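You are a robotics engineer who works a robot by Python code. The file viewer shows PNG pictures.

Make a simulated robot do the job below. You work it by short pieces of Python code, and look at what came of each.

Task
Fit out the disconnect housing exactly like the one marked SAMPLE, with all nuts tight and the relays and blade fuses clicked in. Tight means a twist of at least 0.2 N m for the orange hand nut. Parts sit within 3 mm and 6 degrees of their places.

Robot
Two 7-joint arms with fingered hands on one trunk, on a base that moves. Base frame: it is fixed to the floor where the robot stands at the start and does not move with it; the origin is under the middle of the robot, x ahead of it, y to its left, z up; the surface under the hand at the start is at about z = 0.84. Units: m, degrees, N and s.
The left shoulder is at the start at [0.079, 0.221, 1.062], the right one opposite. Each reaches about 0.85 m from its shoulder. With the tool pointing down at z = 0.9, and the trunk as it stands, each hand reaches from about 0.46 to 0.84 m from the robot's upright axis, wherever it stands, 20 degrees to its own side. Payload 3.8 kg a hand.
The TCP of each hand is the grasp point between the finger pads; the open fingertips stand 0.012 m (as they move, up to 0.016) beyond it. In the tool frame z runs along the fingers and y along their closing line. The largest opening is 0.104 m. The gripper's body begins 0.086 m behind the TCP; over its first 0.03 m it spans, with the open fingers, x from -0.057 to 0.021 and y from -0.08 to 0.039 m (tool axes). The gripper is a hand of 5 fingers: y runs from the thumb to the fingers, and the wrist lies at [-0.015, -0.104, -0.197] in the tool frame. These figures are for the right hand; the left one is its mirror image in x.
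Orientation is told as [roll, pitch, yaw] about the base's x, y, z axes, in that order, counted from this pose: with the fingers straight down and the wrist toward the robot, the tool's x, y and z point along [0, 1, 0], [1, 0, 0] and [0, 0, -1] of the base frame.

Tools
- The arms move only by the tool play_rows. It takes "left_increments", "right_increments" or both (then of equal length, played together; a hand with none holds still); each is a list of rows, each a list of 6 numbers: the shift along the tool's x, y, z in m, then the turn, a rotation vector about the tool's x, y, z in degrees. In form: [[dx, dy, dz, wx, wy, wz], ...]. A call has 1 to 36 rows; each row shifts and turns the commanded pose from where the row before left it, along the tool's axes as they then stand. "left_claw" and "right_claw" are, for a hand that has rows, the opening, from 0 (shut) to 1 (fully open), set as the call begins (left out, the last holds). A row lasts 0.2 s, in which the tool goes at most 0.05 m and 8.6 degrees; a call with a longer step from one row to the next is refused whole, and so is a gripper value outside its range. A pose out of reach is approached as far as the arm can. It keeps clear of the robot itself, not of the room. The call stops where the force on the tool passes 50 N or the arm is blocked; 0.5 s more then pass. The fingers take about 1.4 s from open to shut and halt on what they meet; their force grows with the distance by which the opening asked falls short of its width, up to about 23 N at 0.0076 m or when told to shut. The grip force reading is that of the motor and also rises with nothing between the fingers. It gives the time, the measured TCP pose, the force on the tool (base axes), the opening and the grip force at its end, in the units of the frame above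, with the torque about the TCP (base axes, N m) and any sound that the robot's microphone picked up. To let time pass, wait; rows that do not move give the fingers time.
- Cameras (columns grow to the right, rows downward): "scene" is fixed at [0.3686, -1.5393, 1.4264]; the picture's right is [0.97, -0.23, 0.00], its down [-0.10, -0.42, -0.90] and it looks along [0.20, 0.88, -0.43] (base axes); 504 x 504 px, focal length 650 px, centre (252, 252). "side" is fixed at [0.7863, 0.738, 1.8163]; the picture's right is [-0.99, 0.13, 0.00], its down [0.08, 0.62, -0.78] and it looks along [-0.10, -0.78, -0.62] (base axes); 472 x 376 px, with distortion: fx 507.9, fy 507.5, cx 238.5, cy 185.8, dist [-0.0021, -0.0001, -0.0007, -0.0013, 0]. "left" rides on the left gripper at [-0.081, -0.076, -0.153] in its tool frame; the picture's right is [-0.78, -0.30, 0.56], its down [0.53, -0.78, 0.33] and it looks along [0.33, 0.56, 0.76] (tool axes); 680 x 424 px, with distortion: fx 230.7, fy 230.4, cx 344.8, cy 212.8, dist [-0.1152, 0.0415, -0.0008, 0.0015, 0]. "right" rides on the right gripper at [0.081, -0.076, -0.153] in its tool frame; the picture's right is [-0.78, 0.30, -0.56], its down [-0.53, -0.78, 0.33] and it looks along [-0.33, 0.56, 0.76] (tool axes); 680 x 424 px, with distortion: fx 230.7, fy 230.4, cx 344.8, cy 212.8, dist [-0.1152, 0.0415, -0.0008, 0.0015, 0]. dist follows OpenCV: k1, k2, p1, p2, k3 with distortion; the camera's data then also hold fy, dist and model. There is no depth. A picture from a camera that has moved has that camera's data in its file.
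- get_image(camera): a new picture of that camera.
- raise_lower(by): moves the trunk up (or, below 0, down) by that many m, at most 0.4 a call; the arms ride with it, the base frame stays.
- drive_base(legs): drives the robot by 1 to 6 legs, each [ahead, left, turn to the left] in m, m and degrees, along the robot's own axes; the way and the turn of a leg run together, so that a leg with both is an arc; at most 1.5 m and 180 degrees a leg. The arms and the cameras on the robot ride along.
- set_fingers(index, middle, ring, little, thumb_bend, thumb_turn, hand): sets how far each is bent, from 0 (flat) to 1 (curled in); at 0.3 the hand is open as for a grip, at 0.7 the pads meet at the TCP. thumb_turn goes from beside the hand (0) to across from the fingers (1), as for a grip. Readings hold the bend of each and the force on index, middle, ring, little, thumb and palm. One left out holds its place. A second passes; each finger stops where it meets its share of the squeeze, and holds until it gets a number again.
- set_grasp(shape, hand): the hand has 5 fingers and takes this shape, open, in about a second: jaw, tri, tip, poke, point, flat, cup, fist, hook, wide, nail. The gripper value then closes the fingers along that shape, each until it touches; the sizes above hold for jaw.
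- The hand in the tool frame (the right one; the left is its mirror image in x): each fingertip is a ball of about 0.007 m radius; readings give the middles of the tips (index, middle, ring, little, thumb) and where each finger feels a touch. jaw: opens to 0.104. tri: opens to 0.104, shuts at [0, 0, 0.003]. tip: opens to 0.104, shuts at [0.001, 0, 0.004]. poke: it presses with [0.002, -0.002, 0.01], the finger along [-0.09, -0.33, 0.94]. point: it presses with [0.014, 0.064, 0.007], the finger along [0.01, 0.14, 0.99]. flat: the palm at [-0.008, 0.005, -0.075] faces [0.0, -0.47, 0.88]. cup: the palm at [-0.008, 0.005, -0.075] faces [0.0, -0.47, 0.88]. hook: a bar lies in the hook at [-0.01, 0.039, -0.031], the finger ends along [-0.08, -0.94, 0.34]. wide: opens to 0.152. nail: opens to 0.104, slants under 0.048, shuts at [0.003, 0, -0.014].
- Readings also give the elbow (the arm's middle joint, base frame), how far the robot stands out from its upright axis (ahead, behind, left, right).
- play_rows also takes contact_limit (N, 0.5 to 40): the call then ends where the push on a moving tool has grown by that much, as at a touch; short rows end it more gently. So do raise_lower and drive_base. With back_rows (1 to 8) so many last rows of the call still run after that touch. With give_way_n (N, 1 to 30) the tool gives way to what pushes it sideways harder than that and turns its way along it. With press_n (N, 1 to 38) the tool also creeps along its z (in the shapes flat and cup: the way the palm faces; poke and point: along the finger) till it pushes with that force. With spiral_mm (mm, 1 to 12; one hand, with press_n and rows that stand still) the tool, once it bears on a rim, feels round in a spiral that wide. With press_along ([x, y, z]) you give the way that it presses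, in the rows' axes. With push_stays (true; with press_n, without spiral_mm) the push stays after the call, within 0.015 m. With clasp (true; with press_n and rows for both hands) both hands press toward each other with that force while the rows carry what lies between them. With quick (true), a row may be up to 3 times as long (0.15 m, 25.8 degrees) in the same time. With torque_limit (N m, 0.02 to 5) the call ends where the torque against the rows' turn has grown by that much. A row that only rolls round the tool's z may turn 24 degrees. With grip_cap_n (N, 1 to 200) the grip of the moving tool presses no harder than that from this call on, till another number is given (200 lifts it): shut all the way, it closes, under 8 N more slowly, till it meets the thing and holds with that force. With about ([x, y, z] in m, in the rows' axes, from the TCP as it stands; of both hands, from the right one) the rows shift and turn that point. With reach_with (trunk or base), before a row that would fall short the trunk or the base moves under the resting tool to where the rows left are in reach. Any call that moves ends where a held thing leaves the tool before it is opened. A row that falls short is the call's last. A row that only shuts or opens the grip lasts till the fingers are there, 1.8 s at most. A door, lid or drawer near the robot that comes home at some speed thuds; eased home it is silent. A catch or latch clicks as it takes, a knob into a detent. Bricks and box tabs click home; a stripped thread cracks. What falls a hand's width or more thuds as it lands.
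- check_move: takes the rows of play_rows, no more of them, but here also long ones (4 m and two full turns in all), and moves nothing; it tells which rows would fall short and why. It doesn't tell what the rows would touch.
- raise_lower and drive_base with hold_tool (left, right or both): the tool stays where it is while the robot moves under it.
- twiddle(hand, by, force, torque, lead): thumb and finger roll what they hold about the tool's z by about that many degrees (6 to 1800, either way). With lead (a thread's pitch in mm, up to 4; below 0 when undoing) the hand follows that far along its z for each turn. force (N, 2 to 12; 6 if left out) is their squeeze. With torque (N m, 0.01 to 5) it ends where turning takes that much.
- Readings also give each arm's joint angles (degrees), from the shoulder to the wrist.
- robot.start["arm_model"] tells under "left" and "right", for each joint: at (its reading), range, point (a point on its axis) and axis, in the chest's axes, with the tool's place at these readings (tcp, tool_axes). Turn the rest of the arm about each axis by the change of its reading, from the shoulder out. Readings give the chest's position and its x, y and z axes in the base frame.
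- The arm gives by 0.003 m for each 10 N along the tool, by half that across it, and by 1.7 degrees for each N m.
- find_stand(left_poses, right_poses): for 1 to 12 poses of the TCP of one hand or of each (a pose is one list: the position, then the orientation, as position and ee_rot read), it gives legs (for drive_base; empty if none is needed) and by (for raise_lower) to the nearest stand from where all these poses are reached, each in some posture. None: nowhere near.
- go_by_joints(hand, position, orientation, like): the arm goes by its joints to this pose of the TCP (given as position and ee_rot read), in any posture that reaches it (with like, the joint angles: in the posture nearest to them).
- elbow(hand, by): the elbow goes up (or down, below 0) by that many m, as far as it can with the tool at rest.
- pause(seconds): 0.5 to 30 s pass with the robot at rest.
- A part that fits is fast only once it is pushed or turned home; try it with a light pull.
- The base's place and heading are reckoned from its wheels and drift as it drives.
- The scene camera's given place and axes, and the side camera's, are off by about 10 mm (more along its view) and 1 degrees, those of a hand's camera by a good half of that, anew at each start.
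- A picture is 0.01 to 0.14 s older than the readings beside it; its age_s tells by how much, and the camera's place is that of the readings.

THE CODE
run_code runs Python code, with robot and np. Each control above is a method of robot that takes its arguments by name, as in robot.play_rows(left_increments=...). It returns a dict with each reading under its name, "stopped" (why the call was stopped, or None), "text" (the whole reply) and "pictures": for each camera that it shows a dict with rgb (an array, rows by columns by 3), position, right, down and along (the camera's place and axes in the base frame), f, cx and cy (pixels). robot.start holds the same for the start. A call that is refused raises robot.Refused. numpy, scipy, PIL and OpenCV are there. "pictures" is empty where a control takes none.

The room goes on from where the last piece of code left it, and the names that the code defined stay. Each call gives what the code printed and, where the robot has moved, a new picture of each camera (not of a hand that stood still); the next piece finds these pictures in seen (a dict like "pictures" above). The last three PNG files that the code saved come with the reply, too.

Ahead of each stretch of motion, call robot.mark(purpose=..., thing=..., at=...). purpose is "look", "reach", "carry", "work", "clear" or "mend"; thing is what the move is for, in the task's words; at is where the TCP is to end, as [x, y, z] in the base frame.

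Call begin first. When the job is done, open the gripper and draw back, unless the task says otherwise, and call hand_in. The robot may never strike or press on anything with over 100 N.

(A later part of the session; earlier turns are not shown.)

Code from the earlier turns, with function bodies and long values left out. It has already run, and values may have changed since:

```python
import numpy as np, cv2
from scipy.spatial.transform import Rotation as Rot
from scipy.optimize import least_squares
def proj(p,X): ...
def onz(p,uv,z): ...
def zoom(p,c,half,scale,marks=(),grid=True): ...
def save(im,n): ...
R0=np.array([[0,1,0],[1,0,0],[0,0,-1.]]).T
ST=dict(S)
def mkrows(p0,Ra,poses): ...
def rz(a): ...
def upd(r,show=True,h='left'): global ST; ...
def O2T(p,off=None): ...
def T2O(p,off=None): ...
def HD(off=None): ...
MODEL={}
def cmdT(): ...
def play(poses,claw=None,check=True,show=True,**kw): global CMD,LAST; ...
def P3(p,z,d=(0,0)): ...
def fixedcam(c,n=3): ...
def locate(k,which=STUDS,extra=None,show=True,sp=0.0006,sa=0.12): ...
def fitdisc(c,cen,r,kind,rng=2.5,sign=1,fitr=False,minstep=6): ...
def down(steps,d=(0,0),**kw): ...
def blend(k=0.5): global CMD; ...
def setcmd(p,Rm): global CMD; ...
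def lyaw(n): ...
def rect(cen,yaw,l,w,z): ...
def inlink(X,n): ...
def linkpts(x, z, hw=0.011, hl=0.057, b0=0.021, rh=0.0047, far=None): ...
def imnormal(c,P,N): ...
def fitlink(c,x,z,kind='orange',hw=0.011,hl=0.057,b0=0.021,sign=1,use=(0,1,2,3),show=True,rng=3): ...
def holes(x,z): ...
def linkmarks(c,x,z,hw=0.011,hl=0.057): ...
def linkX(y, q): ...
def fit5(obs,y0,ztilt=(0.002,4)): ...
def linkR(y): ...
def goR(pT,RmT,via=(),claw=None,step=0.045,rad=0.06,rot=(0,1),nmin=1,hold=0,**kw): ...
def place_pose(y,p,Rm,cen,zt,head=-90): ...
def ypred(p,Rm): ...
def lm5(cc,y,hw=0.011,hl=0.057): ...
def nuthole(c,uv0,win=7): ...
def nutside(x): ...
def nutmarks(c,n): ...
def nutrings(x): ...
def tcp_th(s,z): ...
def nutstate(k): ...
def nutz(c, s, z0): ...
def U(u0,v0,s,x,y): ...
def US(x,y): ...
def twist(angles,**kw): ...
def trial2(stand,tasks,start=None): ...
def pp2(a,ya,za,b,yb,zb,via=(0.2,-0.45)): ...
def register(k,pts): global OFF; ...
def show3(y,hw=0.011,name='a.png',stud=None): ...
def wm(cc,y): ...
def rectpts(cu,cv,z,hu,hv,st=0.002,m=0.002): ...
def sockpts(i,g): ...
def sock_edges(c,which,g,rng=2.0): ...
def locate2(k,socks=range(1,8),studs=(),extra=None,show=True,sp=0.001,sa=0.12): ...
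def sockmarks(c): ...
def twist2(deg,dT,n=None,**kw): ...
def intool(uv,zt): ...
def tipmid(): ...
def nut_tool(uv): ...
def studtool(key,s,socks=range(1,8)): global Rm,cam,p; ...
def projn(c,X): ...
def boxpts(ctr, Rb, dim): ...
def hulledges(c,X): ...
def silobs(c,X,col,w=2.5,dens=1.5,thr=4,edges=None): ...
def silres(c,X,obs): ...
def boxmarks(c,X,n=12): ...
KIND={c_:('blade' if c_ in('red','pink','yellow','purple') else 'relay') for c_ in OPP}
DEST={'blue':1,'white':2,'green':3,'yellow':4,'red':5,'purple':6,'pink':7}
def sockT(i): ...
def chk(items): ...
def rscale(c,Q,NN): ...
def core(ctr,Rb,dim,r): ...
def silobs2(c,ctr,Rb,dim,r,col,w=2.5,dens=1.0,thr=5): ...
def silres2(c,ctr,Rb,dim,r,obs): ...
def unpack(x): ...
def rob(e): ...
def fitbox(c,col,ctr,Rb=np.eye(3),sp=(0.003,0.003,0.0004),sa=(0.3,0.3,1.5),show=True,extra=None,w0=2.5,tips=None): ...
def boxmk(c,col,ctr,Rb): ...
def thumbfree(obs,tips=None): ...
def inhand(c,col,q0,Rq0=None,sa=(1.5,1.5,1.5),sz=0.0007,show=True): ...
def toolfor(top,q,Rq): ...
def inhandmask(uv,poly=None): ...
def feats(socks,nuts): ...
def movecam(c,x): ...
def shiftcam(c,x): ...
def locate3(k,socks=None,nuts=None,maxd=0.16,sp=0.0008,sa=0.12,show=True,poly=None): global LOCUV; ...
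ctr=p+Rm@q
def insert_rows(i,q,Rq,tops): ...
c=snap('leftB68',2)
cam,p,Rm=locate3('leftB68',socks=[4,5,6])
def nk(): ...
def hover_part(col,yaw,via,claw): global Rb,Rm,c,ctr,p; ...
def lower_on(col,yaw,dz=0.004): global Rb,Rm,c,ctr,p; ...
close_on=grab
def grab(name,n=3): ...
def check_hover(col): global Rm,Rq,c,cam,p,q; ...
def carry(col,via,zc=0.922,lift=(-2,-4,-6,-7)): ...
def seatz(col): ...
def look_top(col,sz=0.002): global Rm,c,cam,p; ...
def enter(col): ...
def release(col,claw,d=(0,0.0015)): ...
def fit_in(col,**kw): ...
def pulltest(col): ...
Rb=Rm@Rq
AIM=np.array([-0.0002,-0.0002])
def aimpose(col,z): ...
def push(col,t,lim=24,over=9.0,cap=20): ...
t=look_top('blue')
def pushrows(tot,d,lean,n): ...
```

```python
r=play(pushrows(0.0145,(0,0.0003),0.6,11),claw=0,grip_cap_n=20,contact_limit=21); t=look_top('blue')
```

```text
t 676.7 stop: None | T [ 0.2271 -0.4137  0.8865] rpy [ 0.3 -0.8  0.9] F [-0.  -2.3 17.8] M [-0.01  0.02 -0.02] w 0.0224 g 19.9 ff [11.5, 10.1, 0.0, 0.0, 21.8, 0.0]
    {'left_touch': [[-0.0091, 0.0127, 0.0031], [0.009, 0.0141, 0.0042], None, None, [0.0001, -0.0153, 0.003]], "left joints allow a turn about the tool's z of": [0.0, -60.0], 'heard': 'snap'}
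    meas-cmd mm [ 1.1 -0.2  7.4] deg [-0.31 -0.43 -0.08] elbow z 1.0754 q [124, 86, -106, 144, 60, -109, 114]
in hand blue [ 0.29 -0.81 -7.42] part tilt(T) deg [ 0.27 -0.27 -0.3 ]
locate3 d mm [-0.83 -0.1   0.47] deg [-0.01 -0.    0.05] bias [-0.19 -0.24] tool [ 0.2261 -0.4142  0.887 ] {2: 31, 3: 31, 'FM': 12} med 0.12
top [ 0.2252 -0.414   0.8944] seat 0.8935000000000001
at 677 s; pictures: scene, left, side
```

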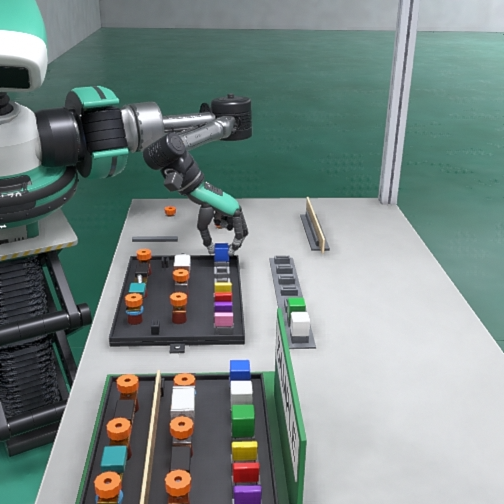

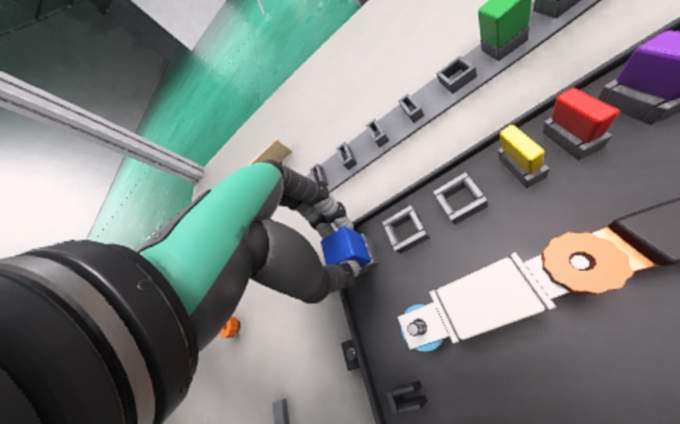

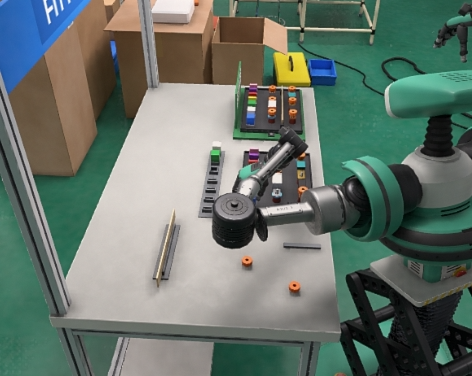

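```python
def seatz(col): return 0.8858 if KIND[col]=='blade' else 0.8942
def pulltest(col,k=0.43,more=1.6):
    f0=LAST['left_ft_force'][2]; up=f0*k+more
    r=down([-up*0.3,-up*0.3,-up*0.25,-up*0.15,0,0]); t=look_top(col)
    ok=min(LAST['left_ft_force'][2],r.get('left_mean force',[0,0,0])[2])<-1.2 and t[2]<seatz(col)+0.0015 and 'heard' not in r
    print('HOLDS' if ok else 'CHECK'); return ok
if pulltest('blue'):
    release('blue',0.35,d=(0,0))
    hover_part('white',0,[(0.232,-0.425,0.925)],0.37)
    save(zoom(c,(350,250),60,10,marks=boxmk(c,'white',ctr,Rb)),'z0.png')
```

```text
t 678.0 stop: None | T [ 0.2272 -0.4146  0.8875] rpy [ 0.8 -0.4  0.9] F [ 0.8 -2.7  0.4] M [-0.02 -0.01 -0.01] w 0.0218 g 19.9 ff [10.6, 8.4, 0.0, 0.0, 18.9, 0.0]
    {'left_mean force': [-0.42, -2.29, 0.63], 'left_touch': [[-0.009, 0.0128, 0.0043], [0.0089, 0.014, 0.0028], None, None, [-0.0003, -0.0147, 0.0031]], 'right_mean force': [-0.2, 0.3, 0.11], "left joints allow a turn about the tool's z of": [0.0, -60.0]}
    meas-cmd mm [ 1.2 -1.1 -0.9] deg [ 0.24 -0.11 -0.07] elbow z 1.0733 q [124, 86, -106, 144, 61, -110, 114]
in hand blue [-0.05 -1.07 -6.57] part tilt(T) deg [ 0.69 -0.52 -0.68]
locate3 d mm [-0.38 -0.13  0.85] deg [-0.01 -0.02  0.08] bias [-0.45  0.1 ] tool [ 0.2257 -0.4141  0.8874] {2: 40, 3: 40, 'FM': 10} med 0.37
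top [ 0.2246 -0.4143  0.894 ] seat 0.8942
CHECK
at 678 s; pictures: scene, side
```

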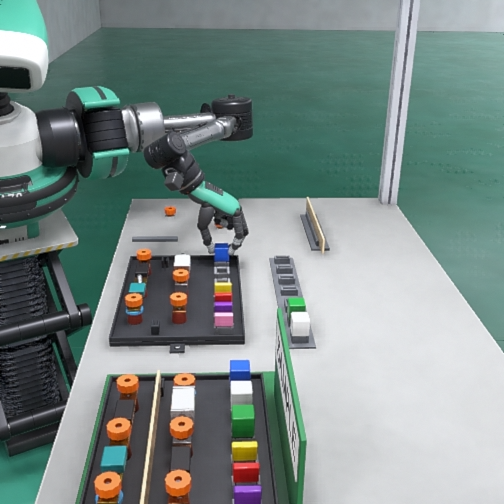

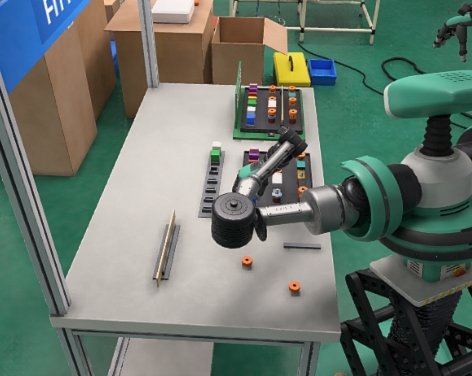

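```python
r=down([-1.2,-0.8,0,0]); t=look_top('blue')
if r['left_mean force'][2]<-1.2 and t[2]<seatz('blue')+0.0015:
    release('blue',0.35,d=(0,0))
    hover_part('white',0,[(0.232,-0.425,0.925)],0.37)
    save(zoom(c,(350,250),60,10,marks=boxmk(c,'white',ctr,Rb)),'z0.png')
```

```text
t 678.9 stop: None | T [ 0.2276 -0.4145  0.8879] rpy [ 0.9 -0.3  0.9] F [-1.9 -2.6 -2.8] M [-0.02  0.01  0.  ] w 0.0216 g 19.9 ff [9.6, 7.4, 0.0, 0.0, 19.0, 0.0]
    {'left_mean force': [-2.2, -2.47, -2.85], 'left_touch': [[-0.0091, 0.0131, 0.0043], [0.0088, 0.0132, 0.003], None, None, [0.0003, -0.0147, 0.0032]], 'right_mean force': [0.14, 0.36, 0.42], "left joints allow a turn about the tool's z of": [0.0, -60.0]}
    meas-cmd mm [ 1.6 -0.9 -2.5] deg [ 0.36 -0.02 -0.07] elbow z 1.0733 q [124, 86, -106, 143, 61, -110, 114]
in hand blue [ 0.05 -1.08 -6.07] part tilt(T) deg [ 0.34  0.06 -0.07]
locate3 d mm [-0.61  0.51  0.96] deg [ 0.01 -0.01  0.1 ] bias [-0.47 -0.25] tool [ 0.2259 -0.414   0.8881] {2: 40, 3: 40, 'FM': 15} med 0.35
top [ 0.2248 -0.414   0.8942] seat 0.8942
t 680.4 stop: None | T [ 0.2269 -0.4124  0.9105] rpy [ 0.6 -0.2  0.9] F [-0.   0.8  0.3] M [0.01 0.02 0.  ] w 0.0358 g 0.0 ff [0.0, 0.0, 0.0, 0.0, 0.0, 0.0]
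    {"left joints allow a turn about the tool's z of": [0.0, -60.0]}
    meas-cmd mm [0.9 1.6 1.9] deg [-0.3   0.06 -0.03] elbow z 1.0776 q [126, 86, -102, 143, 64, -112, 112]
t 683.0 stop: None | T [ 0.3511 -0.682   0.9063] rpy [-0.  -0.2 -0.1] F [-0.  -0.5  0.3] M [-0.    0.01  0.  ] w 0.0373 g 0.0 ff [0.0, 0.1, 0.0, 0.0, 0.0, 0.0]
    {"left joints allow a turn about the tool's z of": [130.0, -40.0]}
    meas-cmd mm [1.4 1.  3.4] deg [-0.03 -0.2  -0.11] elbow z 1.1065 q [116, 38, -103, 70, 63, -90, 93]
fit white n 102 d mm [-2.04 -1.79  0.53] deg [-0.17  0.14 -0.46] med 0.23 ctr [ 0.348  -0.685   0.8879]
at 683 s; pictures: scene, left, side, z0.png
```

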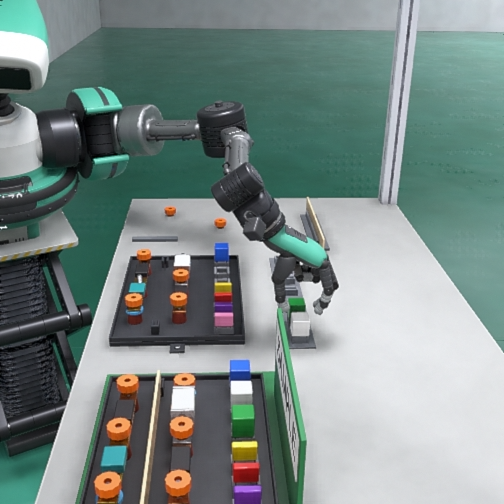

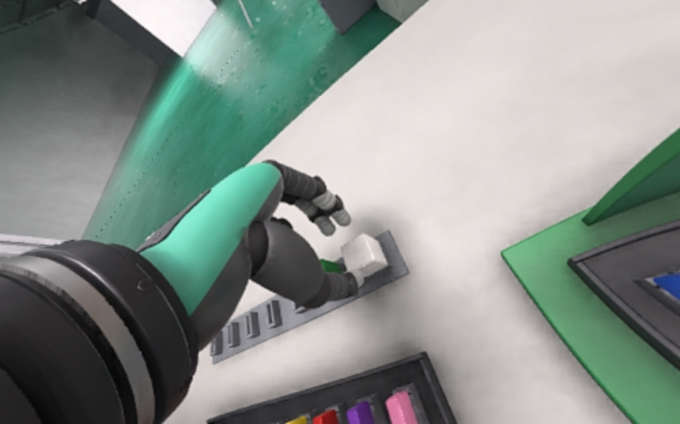

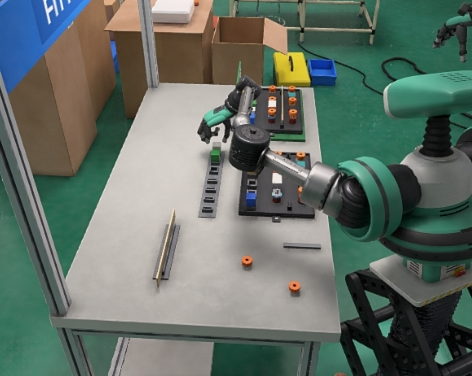

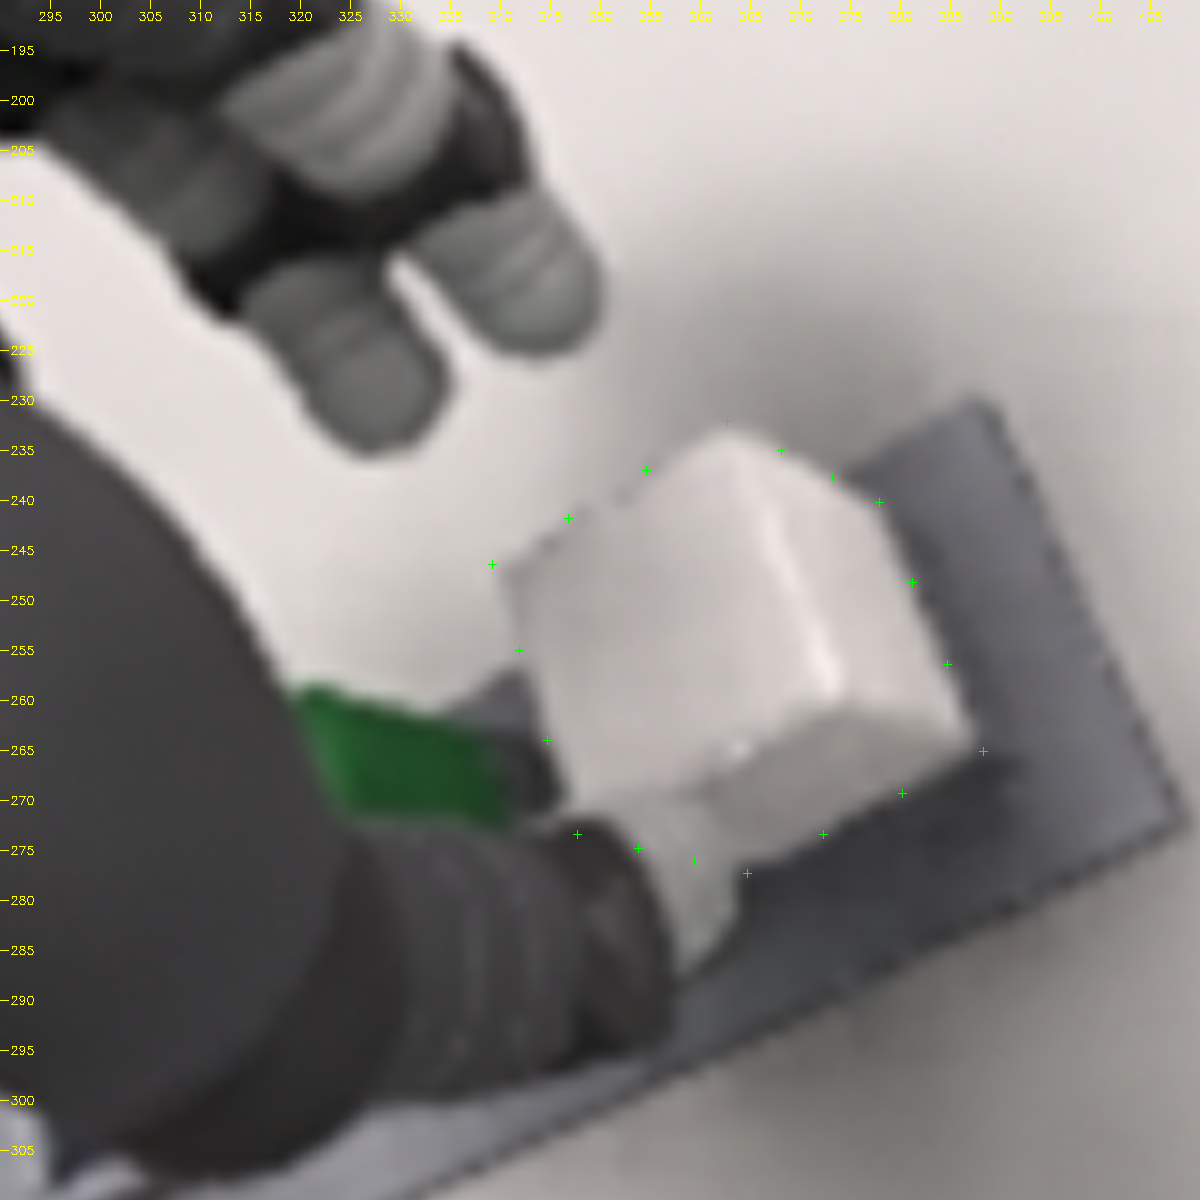

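```python
cs=fixedcam('scene')
for v_ in (-0.77,-0.78,-0.80):
    f=least_squares(lambda x:proj(cs,np.array([x[0],v_,x[1]]))-[279,309],[0.28,0.95]); print(v_,f.x)
print(onz(c,(586,222),0.856), c['position'])
```

```text
-0.77 [0.3056 0.95  ]
-0.78 [0.3045 0.9558]
-0.8 [0.3022 0.9675]
[ 0.2951 -0.8373  0.856 ] [ 0.268  -0.7636  1.0563]
at 683 s; pictures: none, as the robot has not moved
```

```python
lower_on('white',0,dz=0.006)
qq=Rm.T@(ctr-p)
if np.abs(qq[:2]).max()<0.003:
    close_on('white',0.006); Rq=(rz(0)@R0).T@np.eye(3)
    carry('white',[(0.30,-0.675,0.912),(0.283,-0.51,0.912)],zc=0.912,lift=(-2,-4,-6,-8))
```

```text
t 684.4 stop: None | T [ 0.3469 -0.6859  0.8823] rpy [-0.   0.3  0.1] F [ 0.8  0.5 -0.1] M [ 0.   -0.01  0.01] w 0.0373 g 0.0 ff [0.0, 0.0, 0.1, 0.0, 0.1, 0.0]
    {"left joints allow a turn about the tool's z of": [130.0, -40.0]}
    meas-cmd mm [-0.8 -1.1  0.9] deg [0.05 0.3  0.09] elbow z 1.0996 q [113, 38, -103, 69, 63, -89, 95]
fit white n 104 d mm [ 0.4  -0.61  0.34] deg [-0.13 -0.03  0.34] med 0.15 ctr [ 0.3484 -0.6856  0.8877]
in tool [ 0.58  0.91 -7.91] [[-0.0082, 0.0258, 0.0036], [0.0093, 0.0262, 0.0035], [0.0246, -0.0071, -0.0551], [0.0359, -0.008, -0.0619], [0.0, -0.0271, 0.0031]]
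t 685.6 stop: None | T [ 0.3487 -0.6846  0.8842] rpy [-0.   0.3  0.1] F [-0.6 -0.1  0. ] M [-0.01 -0.    0.05] w 0.0234 g 12.0 ff [6.5, 4.4, 0.0, 0.1, 10.0, 0.0]
    {'left_mean force': [1.03, -0.01, 0.43], 'left_touch': [[-0.0093, 0.0126, 0.0042], [0.0091, 0.0138, 0.0042], None, None, [0.0007, -0.015, 0.0032]], 'right_mean force': [-0.01, -0.1, 0.13], "left joints allow a turn about the tool's z of": [130.0, -40.0]}
    meas-cmd mm [-0.2  0.8  2.5] deg [-0.04 -0.02  0.13] elbow z 1.0999 q [113, 38, -102, 69, 63, -89, 94]
t 686.9 stop: None | T [ 0.3497 -0.6852  0.9041] rpy [-0.   0.3  0.1] F [ 0.6 -0.2  0.1] M [-0.01  0.01 -0.01] w 0.0235 g 11.6 ff [6.6, 4.8, 0.0, 0.1, 11.4, 0.1]
    {'left_touch': [[-0.0085, 0.0128, 0.0048], [0.0087, 0.014, 0.0031], None, None, [0.0002, -0.0146, 0.0035]], "left joints allow a turn about the tool's z of": [130.0, -40.0]}
    meas-cmd mm [0.8 0.2 2.4] deg [-0.04 -0.02  0.13] elbow z 1.1033 q [115, 38, -101, 68, 63, -90, 93]
t 689.8 stop: None | T [ 0.2267 -0.4641  0.9035] rpy [-0.1  0.   0.1] F [-0.5  0.5 -0.4] M [ 0.01 -0.02  0.01] w 0.0235 g 12.0 ff [6.5, 4.7, 0.1, 0.1, 11.4, 0.1]
    {'left_touch': [[-0.0097, 0.0127, 0.0039], [0.0094, 0.0136, 0.0028], None, None, [-0.0005, -0.0146, 0.0032]], "left joints allow a turn about the tool's z of": [270.0, -60.0]}
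    meas-cmd mm [ 0.7 -1.3  1.6] deg [-0.1   0.02  0.09] elbow z 1.0952 q [120, 76, -101, 135, 64, -109, 116]
in hand white [ 1.32 -1.8  -5.68] part tilt(T) deg [-1.64 -0.22 -0.25]
locate3 d mm [0.12 0.54 0.26] deg [ 0.   -0.    0.03] bias [-0.44  0.12] tool [ 0.2263 -0.463   0.903 ] {2: 12, 3: 40, 'FM': 15} med 0.24
foot [ 0.2247 -0.4629  0.8675] err mm [-0.4837  0.1212] [[-0.0086, 0.0181, 0.0038], [0.0086, 0.0188, 0.0034], [0.0249, -0.005, -0.0649], [0.0365, -0.0049, -0.0712], [0.0006, -0.0203, 0.0032]]
at 690 s; pictures: scene, left, side, z.png
```

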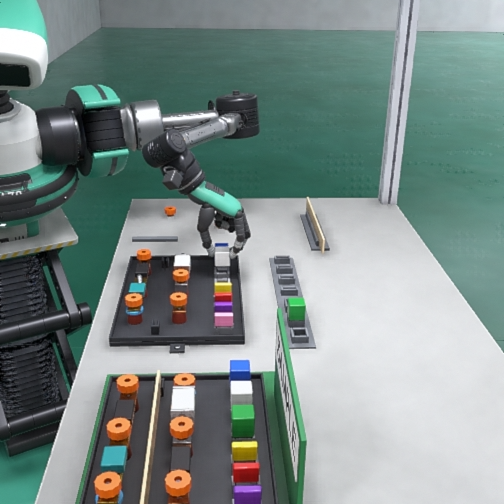

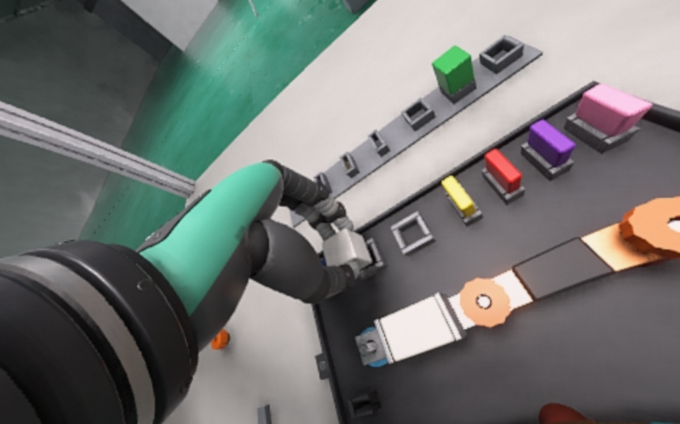

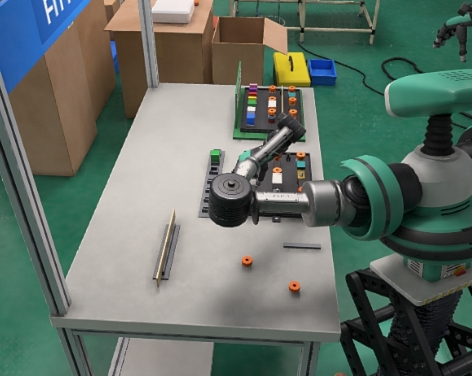

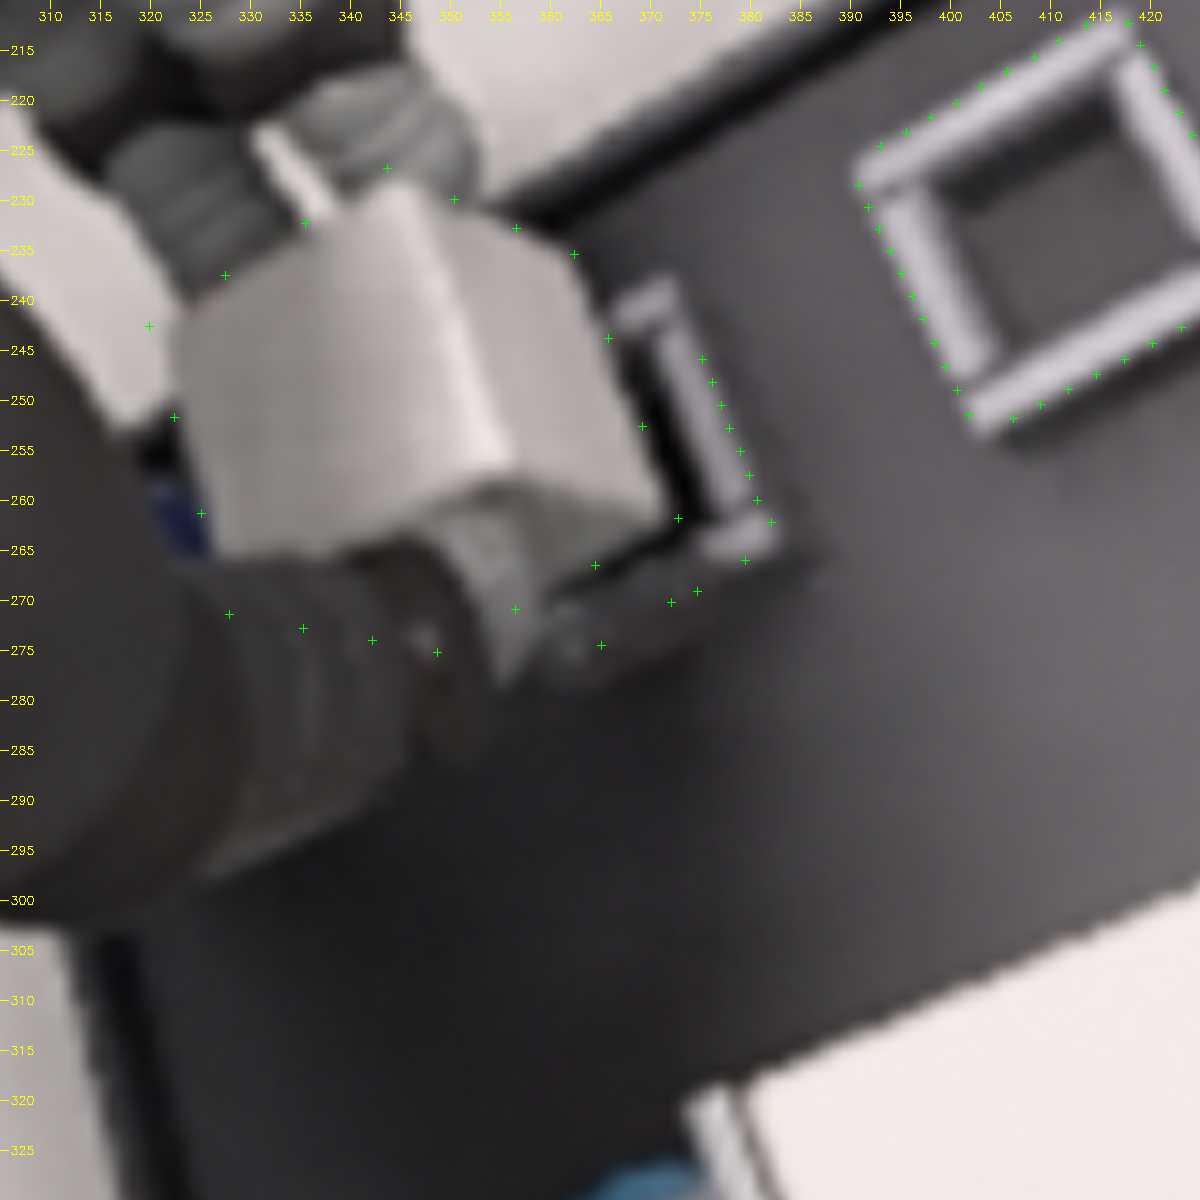

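```python
Rb=Rm@Rq; Rq=Rm.T@Rot.from_rotvec(Rot.from_matrix(Rb).as_rotvec()*0.6).as_matrix()
ok=fit_in('white'); print(ok)
if ok: ok=pulltest('white',k=0.52,more=2.0)
```

```text
t 691.7 stop: None | T [ 0.2271 -0.4649  0.8969] rpy [ 0.7  0.  -0. ] F [-1.1 -0.6  4.7] M [-0.03  0.02  0.01] w 0.0234 g 11.7 ff [6.9, 4.9, 0.1, 0.0, 12.3, 0.1]
    {'left_touch': [[-0.009, 0.0136, 0.0041], [0.0088, 0.0137, 0.0041], None, None, [0.0007, -0.0145, 0.0036]], "left joints allow a turn about the tool's z of": [270.0, -60.0]}
    meas-cmd mm [ 0.3 -0.5  3.9] deg [-0.2  -0.18 -0.23] elbow z 1.0928 q [119, 75, -101, 134, 63, -109, 116]
in hand white [ 1.92 -1.29 -5.1 ] part tilt(T) deg [-2.55  0.37 -1.27]
locate3 d mm [-0.29  0.61 -0.04] deg [ 0.01 -0.01  0.03] bias [-0.48 -0.01] tool [ 0.226  -0.4643  0.8958] {3: 40, 'FM': 15} med 0.3
top [ 0.2247 -0.4625  0.9009] seat 0.8942
t 694.4 stop: None | T [ 0.2268 -0.4658  0.8882] rpy [ 0.4 -0.3 -0. ] F [-0.6 -1.9 20. ] M [-0.03  0.06  0.03] w 0.0217 g 19.5 ff [11.6, 10.4, 0.0, 0.0, 21.9, 0.1]
    {'left_touch': [[-0.0097, 0.0129, 0.0043], [0.0087, 0.0134, 0.0035], None, None, [-0.0004, -0.0151, 0.0028]], "left joints allow a turn about the tool's z of": [280.0, -60.0], 'heard': 'snap'}
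    meas-cmd mm [-0.2 -1.   9. ] deg [-0.54 -0.43 -0.23] elbow z 1.0874 q [118, 75, -102, 134, 62, -108, 116]
in hand white [ 1.15 -2.38 -7.31] part tilt(T) deg [-2.77 -0.35 -1.5 ]
locate3 d mm [-0.18  0.48  0.25] deg [ 0.01 -0.02  0.03] bias [-0.49  0.06] tool [ 0.2263 -0.4652  0.8878] {3: 40, 'FM': 15} med 0.28
top [ 0.2239 -0.4641  0.8951] seat 0.8942
True
t 695.7 stop: None | T [ 0.2266 -0.4645  0.8899] rpy [ 0.8  0.2 -0.1] F [-0.9 -1.4 -3.2] M [ 0.01  0.   -0.05] w 0.0209 g 20.5 ff [10.1, 8.1, 0.1, 0.0, 18.2, 0.0]
    {'left_mean force': [-0.63, -1.98, -3.21], 'left_touch': [[-0.0092, 0.0131, 0.0032], [0.0093, 0.0132, 0.003], None, None, [0.0001, -0.0147, 0.0033]], 'right_mean force': [-0.09, 0.33, -0.02], "left joints allow a turn about the tool's z of": [270.0, -60.0]}
    meas-cmd mm [-0.4  0.3 -1.7] deg [-0.07  0.   -0.33] elbow z 1.0874 q [118, 75, -101, 134, 62, -108, 116]
in hand white [ 0.76 -2.25 -5.46] part tilt(T) deg [-2.18 -0.57 -1.13]
locate3 d mm [ 0.21 -0.26  0.39] deg [ 0.01 -0.03  0.06] bias [-0.47  0.04] tool [ 0.2262 -0.4646  0.8896] {3: 40, 'FM': 15} med 0.31
top [ 0.2239 -0.464   0.8951] seat 0.8942
HOLDS
at 696 s; pictures: scene, left, side
```

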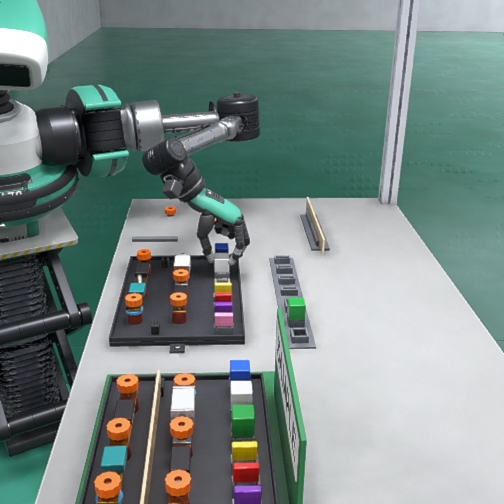

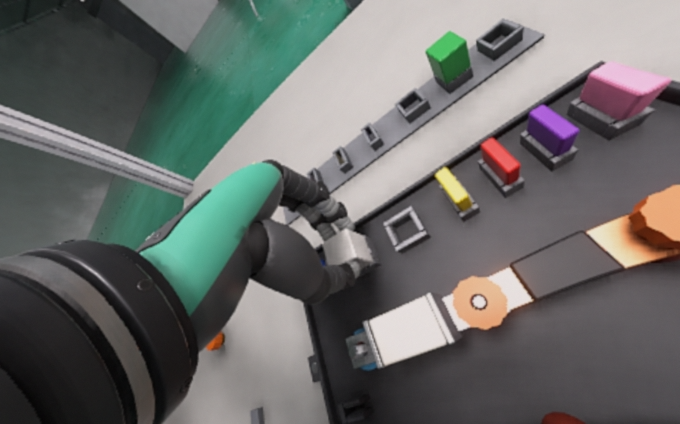

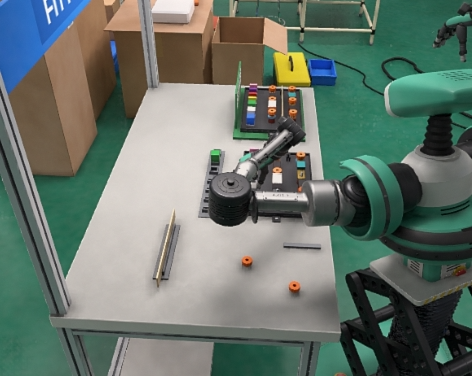

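```python
release('white',0.35,d=(0,0))
hover_part('green',0,[(0.232,-0.472,0.925)],0.37)
lower_on('green',0,dz=0.006)
qq=Rm.T@(ctr-p)
if np.abs(qq[:2]).max()<0.003:
    close_on('green',0.006); Rq=(rz(0)@R0).T@np.eye(3)
    carry('green',[(0.34,-0.62,0.912),(0.272,-0.515,0.912)],zc=0.912,lift=(-2,-4,-6,-8))
    fitbox(cam,'yellow',P3(sockT(4),0.8858)); fitbox(cam,'red',P3(sockT(5),0.8858))
```

```text
t 697.2 stop: None | T [ 0.2271 -0.4647  0.9107] rpy [ 0.7  0.1 -0.1] F [ 0.2  0.3 -0.1] M [-0.01 -0.02  0.  ] w 0.0383 g 0.1 ff [0.0, 0.0, 0.0, 0.1, 0.0, 0.0]
    {"left joints allow a turn about the tool's z of": [270.0, -70.0]}
    meas-cmd mm [ 0.9 -0.   0.6] deg [-0.17 -0.   -0.11] elbow z 1.0908 q [120, 75, -99, 134, 65, -111, 114]
t 699.4 stop: None | T [ 0.3503 -0.6313  0.9053] rpy [ 0.2 -0.1  0.2] F [ 0.9  0.  -0.8] M [-0.01 -0.01  0.  ] w 0.0395 g 0.0 ff [0.0, 0.1, 0.0, 0.0, 0.0, 0.0]
    {"left joints allow a turn about the tool's z of": [150.0, -70.0]}
    meas-cmd mm [0.6 1.7 2.4] deg [ 0.18 -0.13  0.19] elbow z 1.1052 q [115, 49, -101, 84, 61, -93, 96]
fit green n 104 d mm [-3.13 -2.55 -0.23] deg [-0.1  -0.2  -0.39] med 0.12 ctr [ 0.3469 -0.6357  0.8872]
t 701.0 stop: None | T [ 0.3492 -0.6371  0.8828] rpy [-0.4 -0.2  0.1] F [-0.8  0.2  1. ] M [-0.    0.02  0.01] w 0.0395 g 0.1 ff [0.0, 0.1, 0.0, 0.0, 0.0, 0.1]
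    {"left joints allow a turn about the tool's z of": [150.0, -70.0]}
    meas-cmd mm [ 2.6 -1.6  1.4] deg [-0.43 -0.13  0.09] elbow z 1.0988 q [116, 48, -105, 84, 62, -90, 98]
fit green n 103 d mm [ 1.92  0.74 -0.01] deg [-0.14 -0.07 -0.6 ] med 0.13 ctr [ 0.3488 -0.635   0.8874]
in tool [ 1.57  0.05 -4.89] [[-0.0072, 0.0262, 0.0036], [0.0081, 0.0264, 0.004], [0.0247, -0.0071, -0.0551], [0.0356, -0.0078, -0.062], [-0.0004, -0.0275, 0.0029]]
t 702.3 stop: None | T [ 0.3497 -0.6344  0.8803] rpy [-0.4 -0.2  0.1] F [ 0.6 -0.1 -0.7] M [-0.04  0.   -0.03] w 0.0262 g 12.1 ff [3.4, 4.6, 0.0, 0.0, 8.1, 0.0]
    {'left_mean force': [0.07, -0.23, 0.35], 'left_touch': [[-0.0087, 0.0148, 0.0026], [0.008, 0.013, 0.0039], None, None, [0.0006, -0.0156, 0.0024]], 'right_mean force': [-0.27, -0.11, -0.08], "left joints allow a turn about the tool's z of": [150.0, -70.0]}
    meas-cmd mm [ 0.3  0.4 -1.1] deg [-0.08 -0.07  0.08] elbow z 1.1008 q [116, 49, -105, 84, 62, -90, 98]
t 703.6 stop: None | T [ 0.3503 -0.6345  0.9014] rpy [-0.4 -0.2  0.1] F [ 0.3 -0.4 -1.3] M [ 0.   -0.03  0.04] w 0.0242 g 11.8 ff [5.0, 5.7, 0.0, 0.0, 10.4, 0.0]
    {'left_touch': [[-0.0098, 0.0148, 0.004], [0.0082, 0.0135, 0.0032], None, None, [-0.0007, -0.0154, 0.0031]], "left joints allow a turn about the tool's z of": [150.0, -70.0]}
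    meas-cmd mm [0.9 0.3 0. ] deg [-0.08 -0.07  0.08] elbow z 1.1071 q [118, 49, -104, 84, 62, -92, 97]
t 705.8 stop: None | T [ 0.2269 -0.5127  0.9033] rpy [-0.1  0.   0.1] F [ 0.5 -1.3 -0.9] M [ 0.03 -0.02 -0.02] w 0.0242 g 11.8 ff [4.9, 5.6, 0.1, 0.1, 10.6, 0.0]
    {'left_touch': [[-0.0093, 0.0141, 0.0041], [0.0095, 0.0132, 0.0039], None, None, [0.0003, -0.015, 0.003]], "left joints allow a turn about the tool's z of": [270.0, -70.0]}
    meas-cmd mm [0.9 0.1 1.4] deg [-0.1   0.02  0.09] elbow z 1.1043 q [121, 66, -102, 126, 65, -107, 117]
in hand green [-0.05 -1.32 -6.92] part tilt(T) deg [-1.45  0.41  0.66]
locate3 d mm [-0.39  0.2   1.05] deg [-0.02  0.07  0.08] bias [-0.5  -0.03] tool [ 0.2262 -0.5126  0.9041] {3: 17, 'FR': 15, 'FM': 15} med 0.21
foot [ 0.2246 -0.5137  0.8698] err mm [-0.5776 -0.6714] [[-0.0077, 0.0178, 0.0038], [0.0087, 0.018, 0.0039], [0.0244, -0.0041, -0.0652], [0.0371, -0.0056, -0.0698], [-0.0002, -0.0207, 0.003]]
fit yellow n 80 d mm [1.42 1.23 0.34] deg [-0.54  0.03 -0.28] med 0.5 ctr [ 0.2266 -0.5618  0.8861]
fit red n 83 d mm [ 0.64 -0.78  0.25] deg [0.48 0.06 1.06] med 0.31 ctr [ 0.2258 -0.5988  0.886 ]
at 706 s; pictures: scene, left, side, z.png
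```

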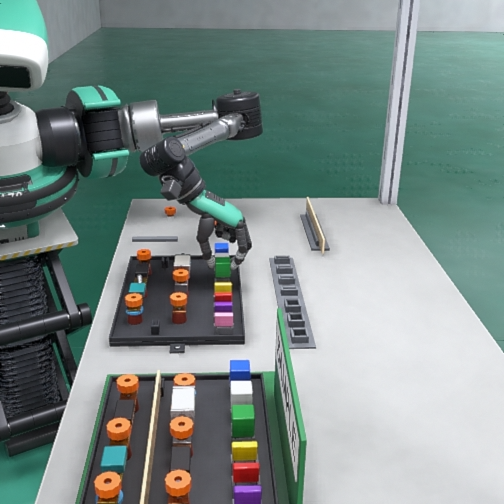

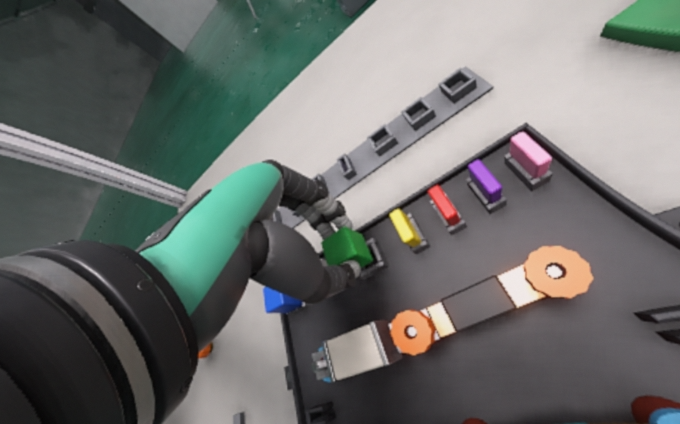

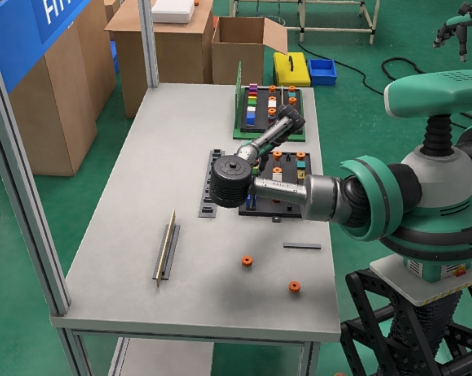

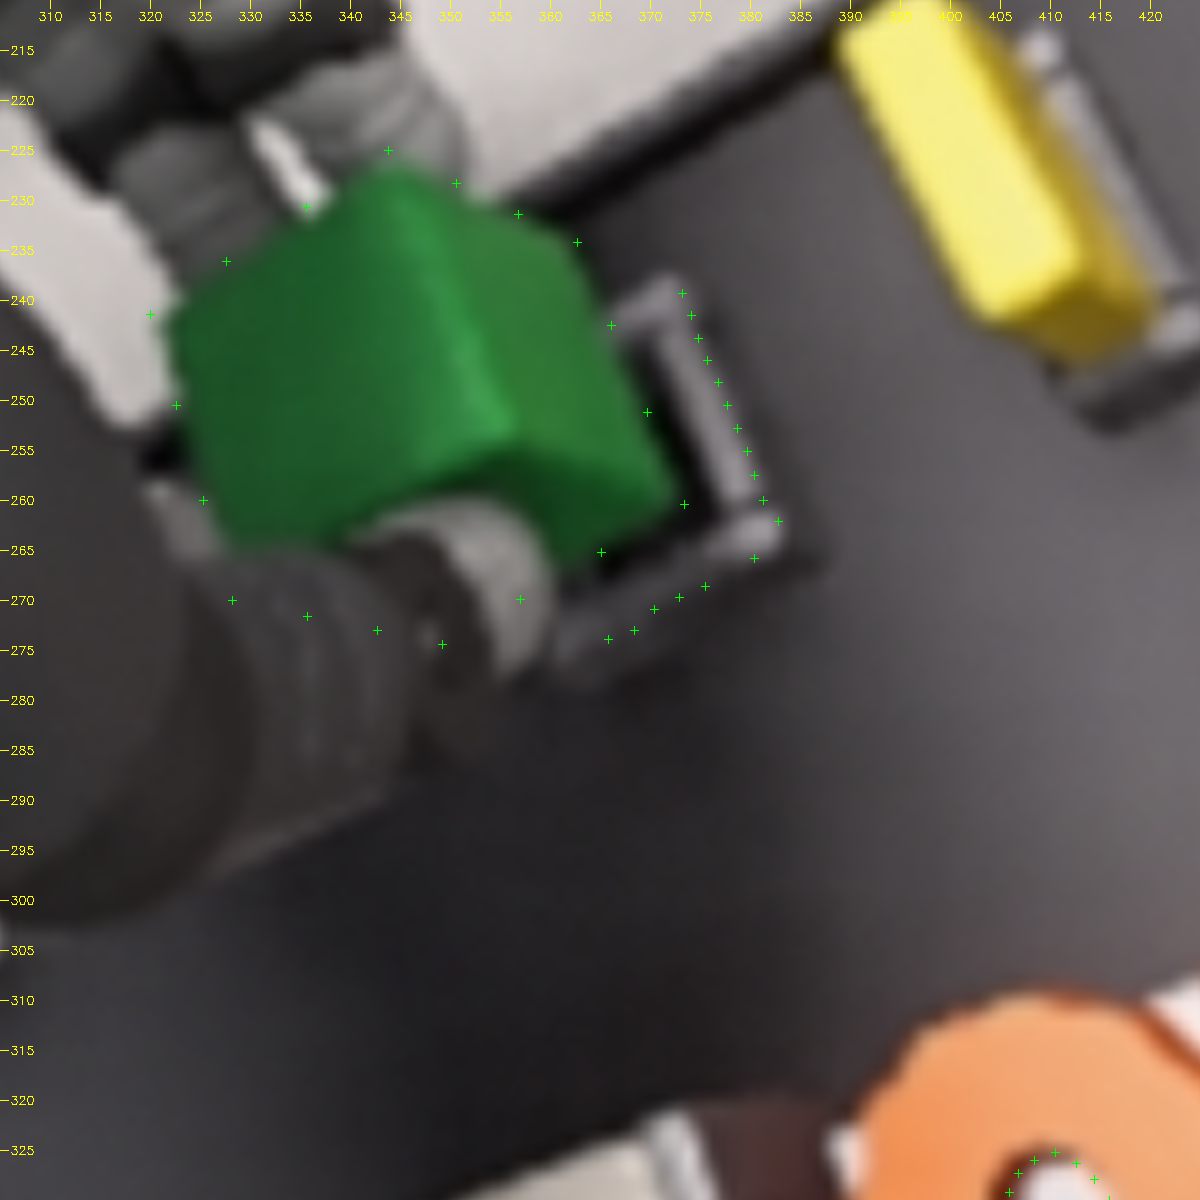

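```python
Rb=Rm@Rq; Rq=Rm.T@Rot.from_rotvec(Rot.from_matrix(Rb).as_rotvec()*0.4).as_matrix()
AIM=np.array([-0.0004,-0.0004])
ok=fit_in('green'); print(ok)
if ok: ok=pulltest('green',k=0.52,more=2.0)
```

```text
t 707.4 stop: None | T [ 0.2264 -0.5121  0.8927] rpy [ 0.3  0.  -0.4] F [ 0.8 -1.2  2.9] M [ 0.01 -0.04 -0.01] w 0.024 g 11.8 ff [5.6, 6.1, 0.1, 0.0, 10.9, 0.0]
    {'left_touch': [[-0.0083, 0.0143, 0.0041], [0.0086, 0.0134, 0.0038], None, None, [0.0001, -0.0146, 0.0033]], "left joints allow a turn about the tool's z of": [270.0, -60.0]}
    meas-cmd mm [0.3 1.2 0.9] deg [-0.18  0.11 -0.21] elbow z 1.1038 q [120, 66, -103, 126, 64, -107, 117]
in hand green [-0.4  -1.91 -7.91] part tilt(T) deg [-2.   -1.51  0.38]
locate3 d mm [-0.43 -0.25  1.36] deg [-0.03  0.04  0.09] bias [ 0.   -0.03] tool [ 0.2259 -0.5123  0.8934] {'FR': 15, 'FM': 15} med 0.25
top [ 0.224  -0.5128  0.9013] seat 0.8942
t 710.5 stop: None | T [ 0.2262 -0.5133  0.886 ] rpy [ 0.3 -0.5 -0.2] F [ 0.5 -0.7 18.8] M [ 0.    0.   -0.01] w 0.0228 g 19.5 ff [10.7, 12.1, 0.1, 0.0, 22.1, 0.1]
    {'left_touch': [[-0.0086, 0.0135, 0.003], [0.0093, 0.0133, 0.0022], None, None, [0.0011, -0.0149, 0.0017]], "left joints allow a turn about the tool's z of": [270.0, -60.0], 'heard': 'snap'}
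    meas-cmd mm [-0.4  0.3  9.2] deg [-0.26 -0.39 -0.01] elbow z 1.0955 q [118, 65, -103, 126, 63, -106, 118]
in hand green [ 0.5  -1.39 -8.34] part tilt(T) deg [-0.53 -1.27  0.13]
locate3 d mm [0.07 0.05 0.45] deg [-0.01  0.01  0.  ] bias [ 0.   -0.18] tool [ 0.226  -0.5141  0.8858] {'FR': 15, 'FM': 9} med 0.22
top [ 0.2245 -0.5136  0.8941] seat 0.8942
True
t 711.8 stop: None | T [ 0.2252 -0.5131  0.8865] rpy [ 0.9  0.  -0.4] F [-0.4 -3.1 -3.3] M [-0.03 -0.02 -0.01] w 0.0218 g 20.0 ff [9.0, 9.4, 0.1, 0.0, 18.5, 0.0]
    {'left_mean force': [-0.56, -2.8, -3.17], 'left_touch': [[-0.0089, 0.0132, 0.0031], [0.0084, 0.0129, 0.0048], None, None, [0.0006, -0.0154, 0.0035]], 'right_mean force': [0.03, -0.22, 0.01], "left joints allow a turn about the tool's z of": [270.0, -60.0]}
    meas-cmd mm [-1.4  0.6 -2.1] deg [ 0.41  0.01 -0.21] elbow z 1.0989 q [118, 65, -103, 126, 64, -107, 117]
in hand green [-0.   -1.71 -7.28] part tilt(T) deg [-0.75 -1.84  0.04]
locate3 d mm [0.4  0.33 1.22] deg [-0.03  0.04  0.09] bias [ 0.   -0.02] tool [ 0.2258 -0.5132  0.888 ] {'FR': 15, 'FM': 14} med 0.29
top [ 0.2241 -0.5133  0.8953] seat 0.8942
HOLDS
at 712 s; pictures: scene, left, side
```

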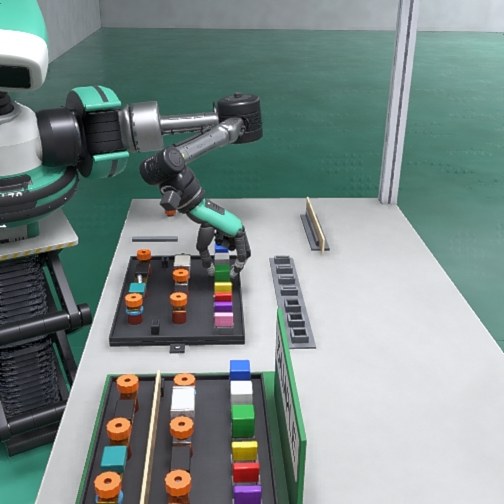

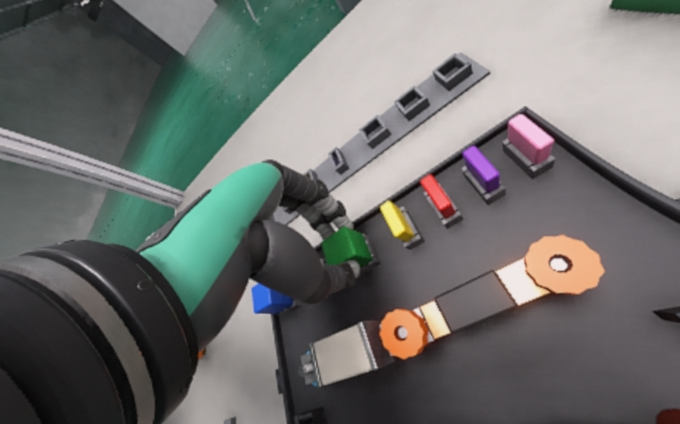

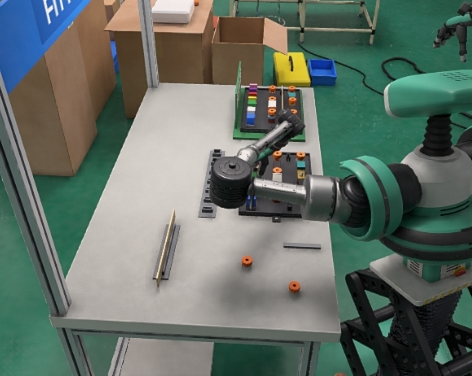

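```python
n2=(0.106,-0.117); n3=(0.226,-0.194); FL=MODEL['tFL']; NM=MODEL['tNM']; BP=(0.441,-0.228); BD=(0.1125,-0.538)
V=((0.2,-0.45),0.98,-20)
tasks={'n3FL':[V,(n3,0.92,0),(n3,0.855,0),(n3,0.92,0),(FL,0.92,10),(FL,0.89,10),(FL,0.89,-15),(FL,0.89,-40),(FL,0.93,-40)],
 'n2NM':[V,(n2,0.92,-15),(n2,0.855,-15),(n2,0.92,-15),(NM,0.92,10),(NM,0.89,10),(NM,0.89,-15),(NM,0.89,-45),(NM,0.93,-45)],
 'bar':[V,(BP,0.93,0),(BP,0.868,0),(BP,0.95,0),(BD,0.95,0),(BD,0.865,0),(BD,0.95,0)]}
for st in [(-0.415,-0.382,-20),(-0.42,-0.36,-30),(-0.40,-0.37,-25),(-0.43,-0.34,-30),(-0.42,-0.32,-35),(-0.44,-0.38,-25)]:
    trial2(st,tasks)
print(LAST['stands out'],ST['right_position'],O2T(np.array(ST['right_position'])))
```

```text
(-0.415, -0.382, -20) {'n3FL': 'ok', 'n2NM': 'ok', 'bar': 'ok'}
(-0.42, -0.36, -30) {'n3FL': 'ok', 'n2NM': 'hort: row 5 (row 5: joint 4 at its end (1 is at the shoulder); short by 0.34 m and 20.0 degrees; another posture of the arm reac', 'bar': 'ok'}
(-0.4, -0.37, -25) {'n3FL': 'ok', 'n2NM': 'hort: row 5 (row 5: joint 4 at its end (1 is at the shoulder); short by 0.361 m and 21.0 degrees; another posture of the arm rea', 'bar': 'ok'}
(-0.43, -0.34, -30) {'n3FL': 'ok', 'n2NM': 'ok', 'bar': 'ok'}
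(-0.42, -0.32, -35) {'n3FL': 'ok', 'n2NM': 'hort: row 5, 6 (row 5: joint 4 at its end (1 is at the shoulder); short by 0.383 m and 23.0 degrees; another posture of the arm ', 'bar': 'ok'}
(-0.44, -0.38, -25) {'n3FL': 'ok', 'n2NM': 'ok', 'bar': 'ok'}
[0.541, 0.382, 0.543, 0.553] [-0.044, -0.6589, 1.173] [-0.3704 -0.8124  1.173 ]
at 712 s; pictures: scene, side
```

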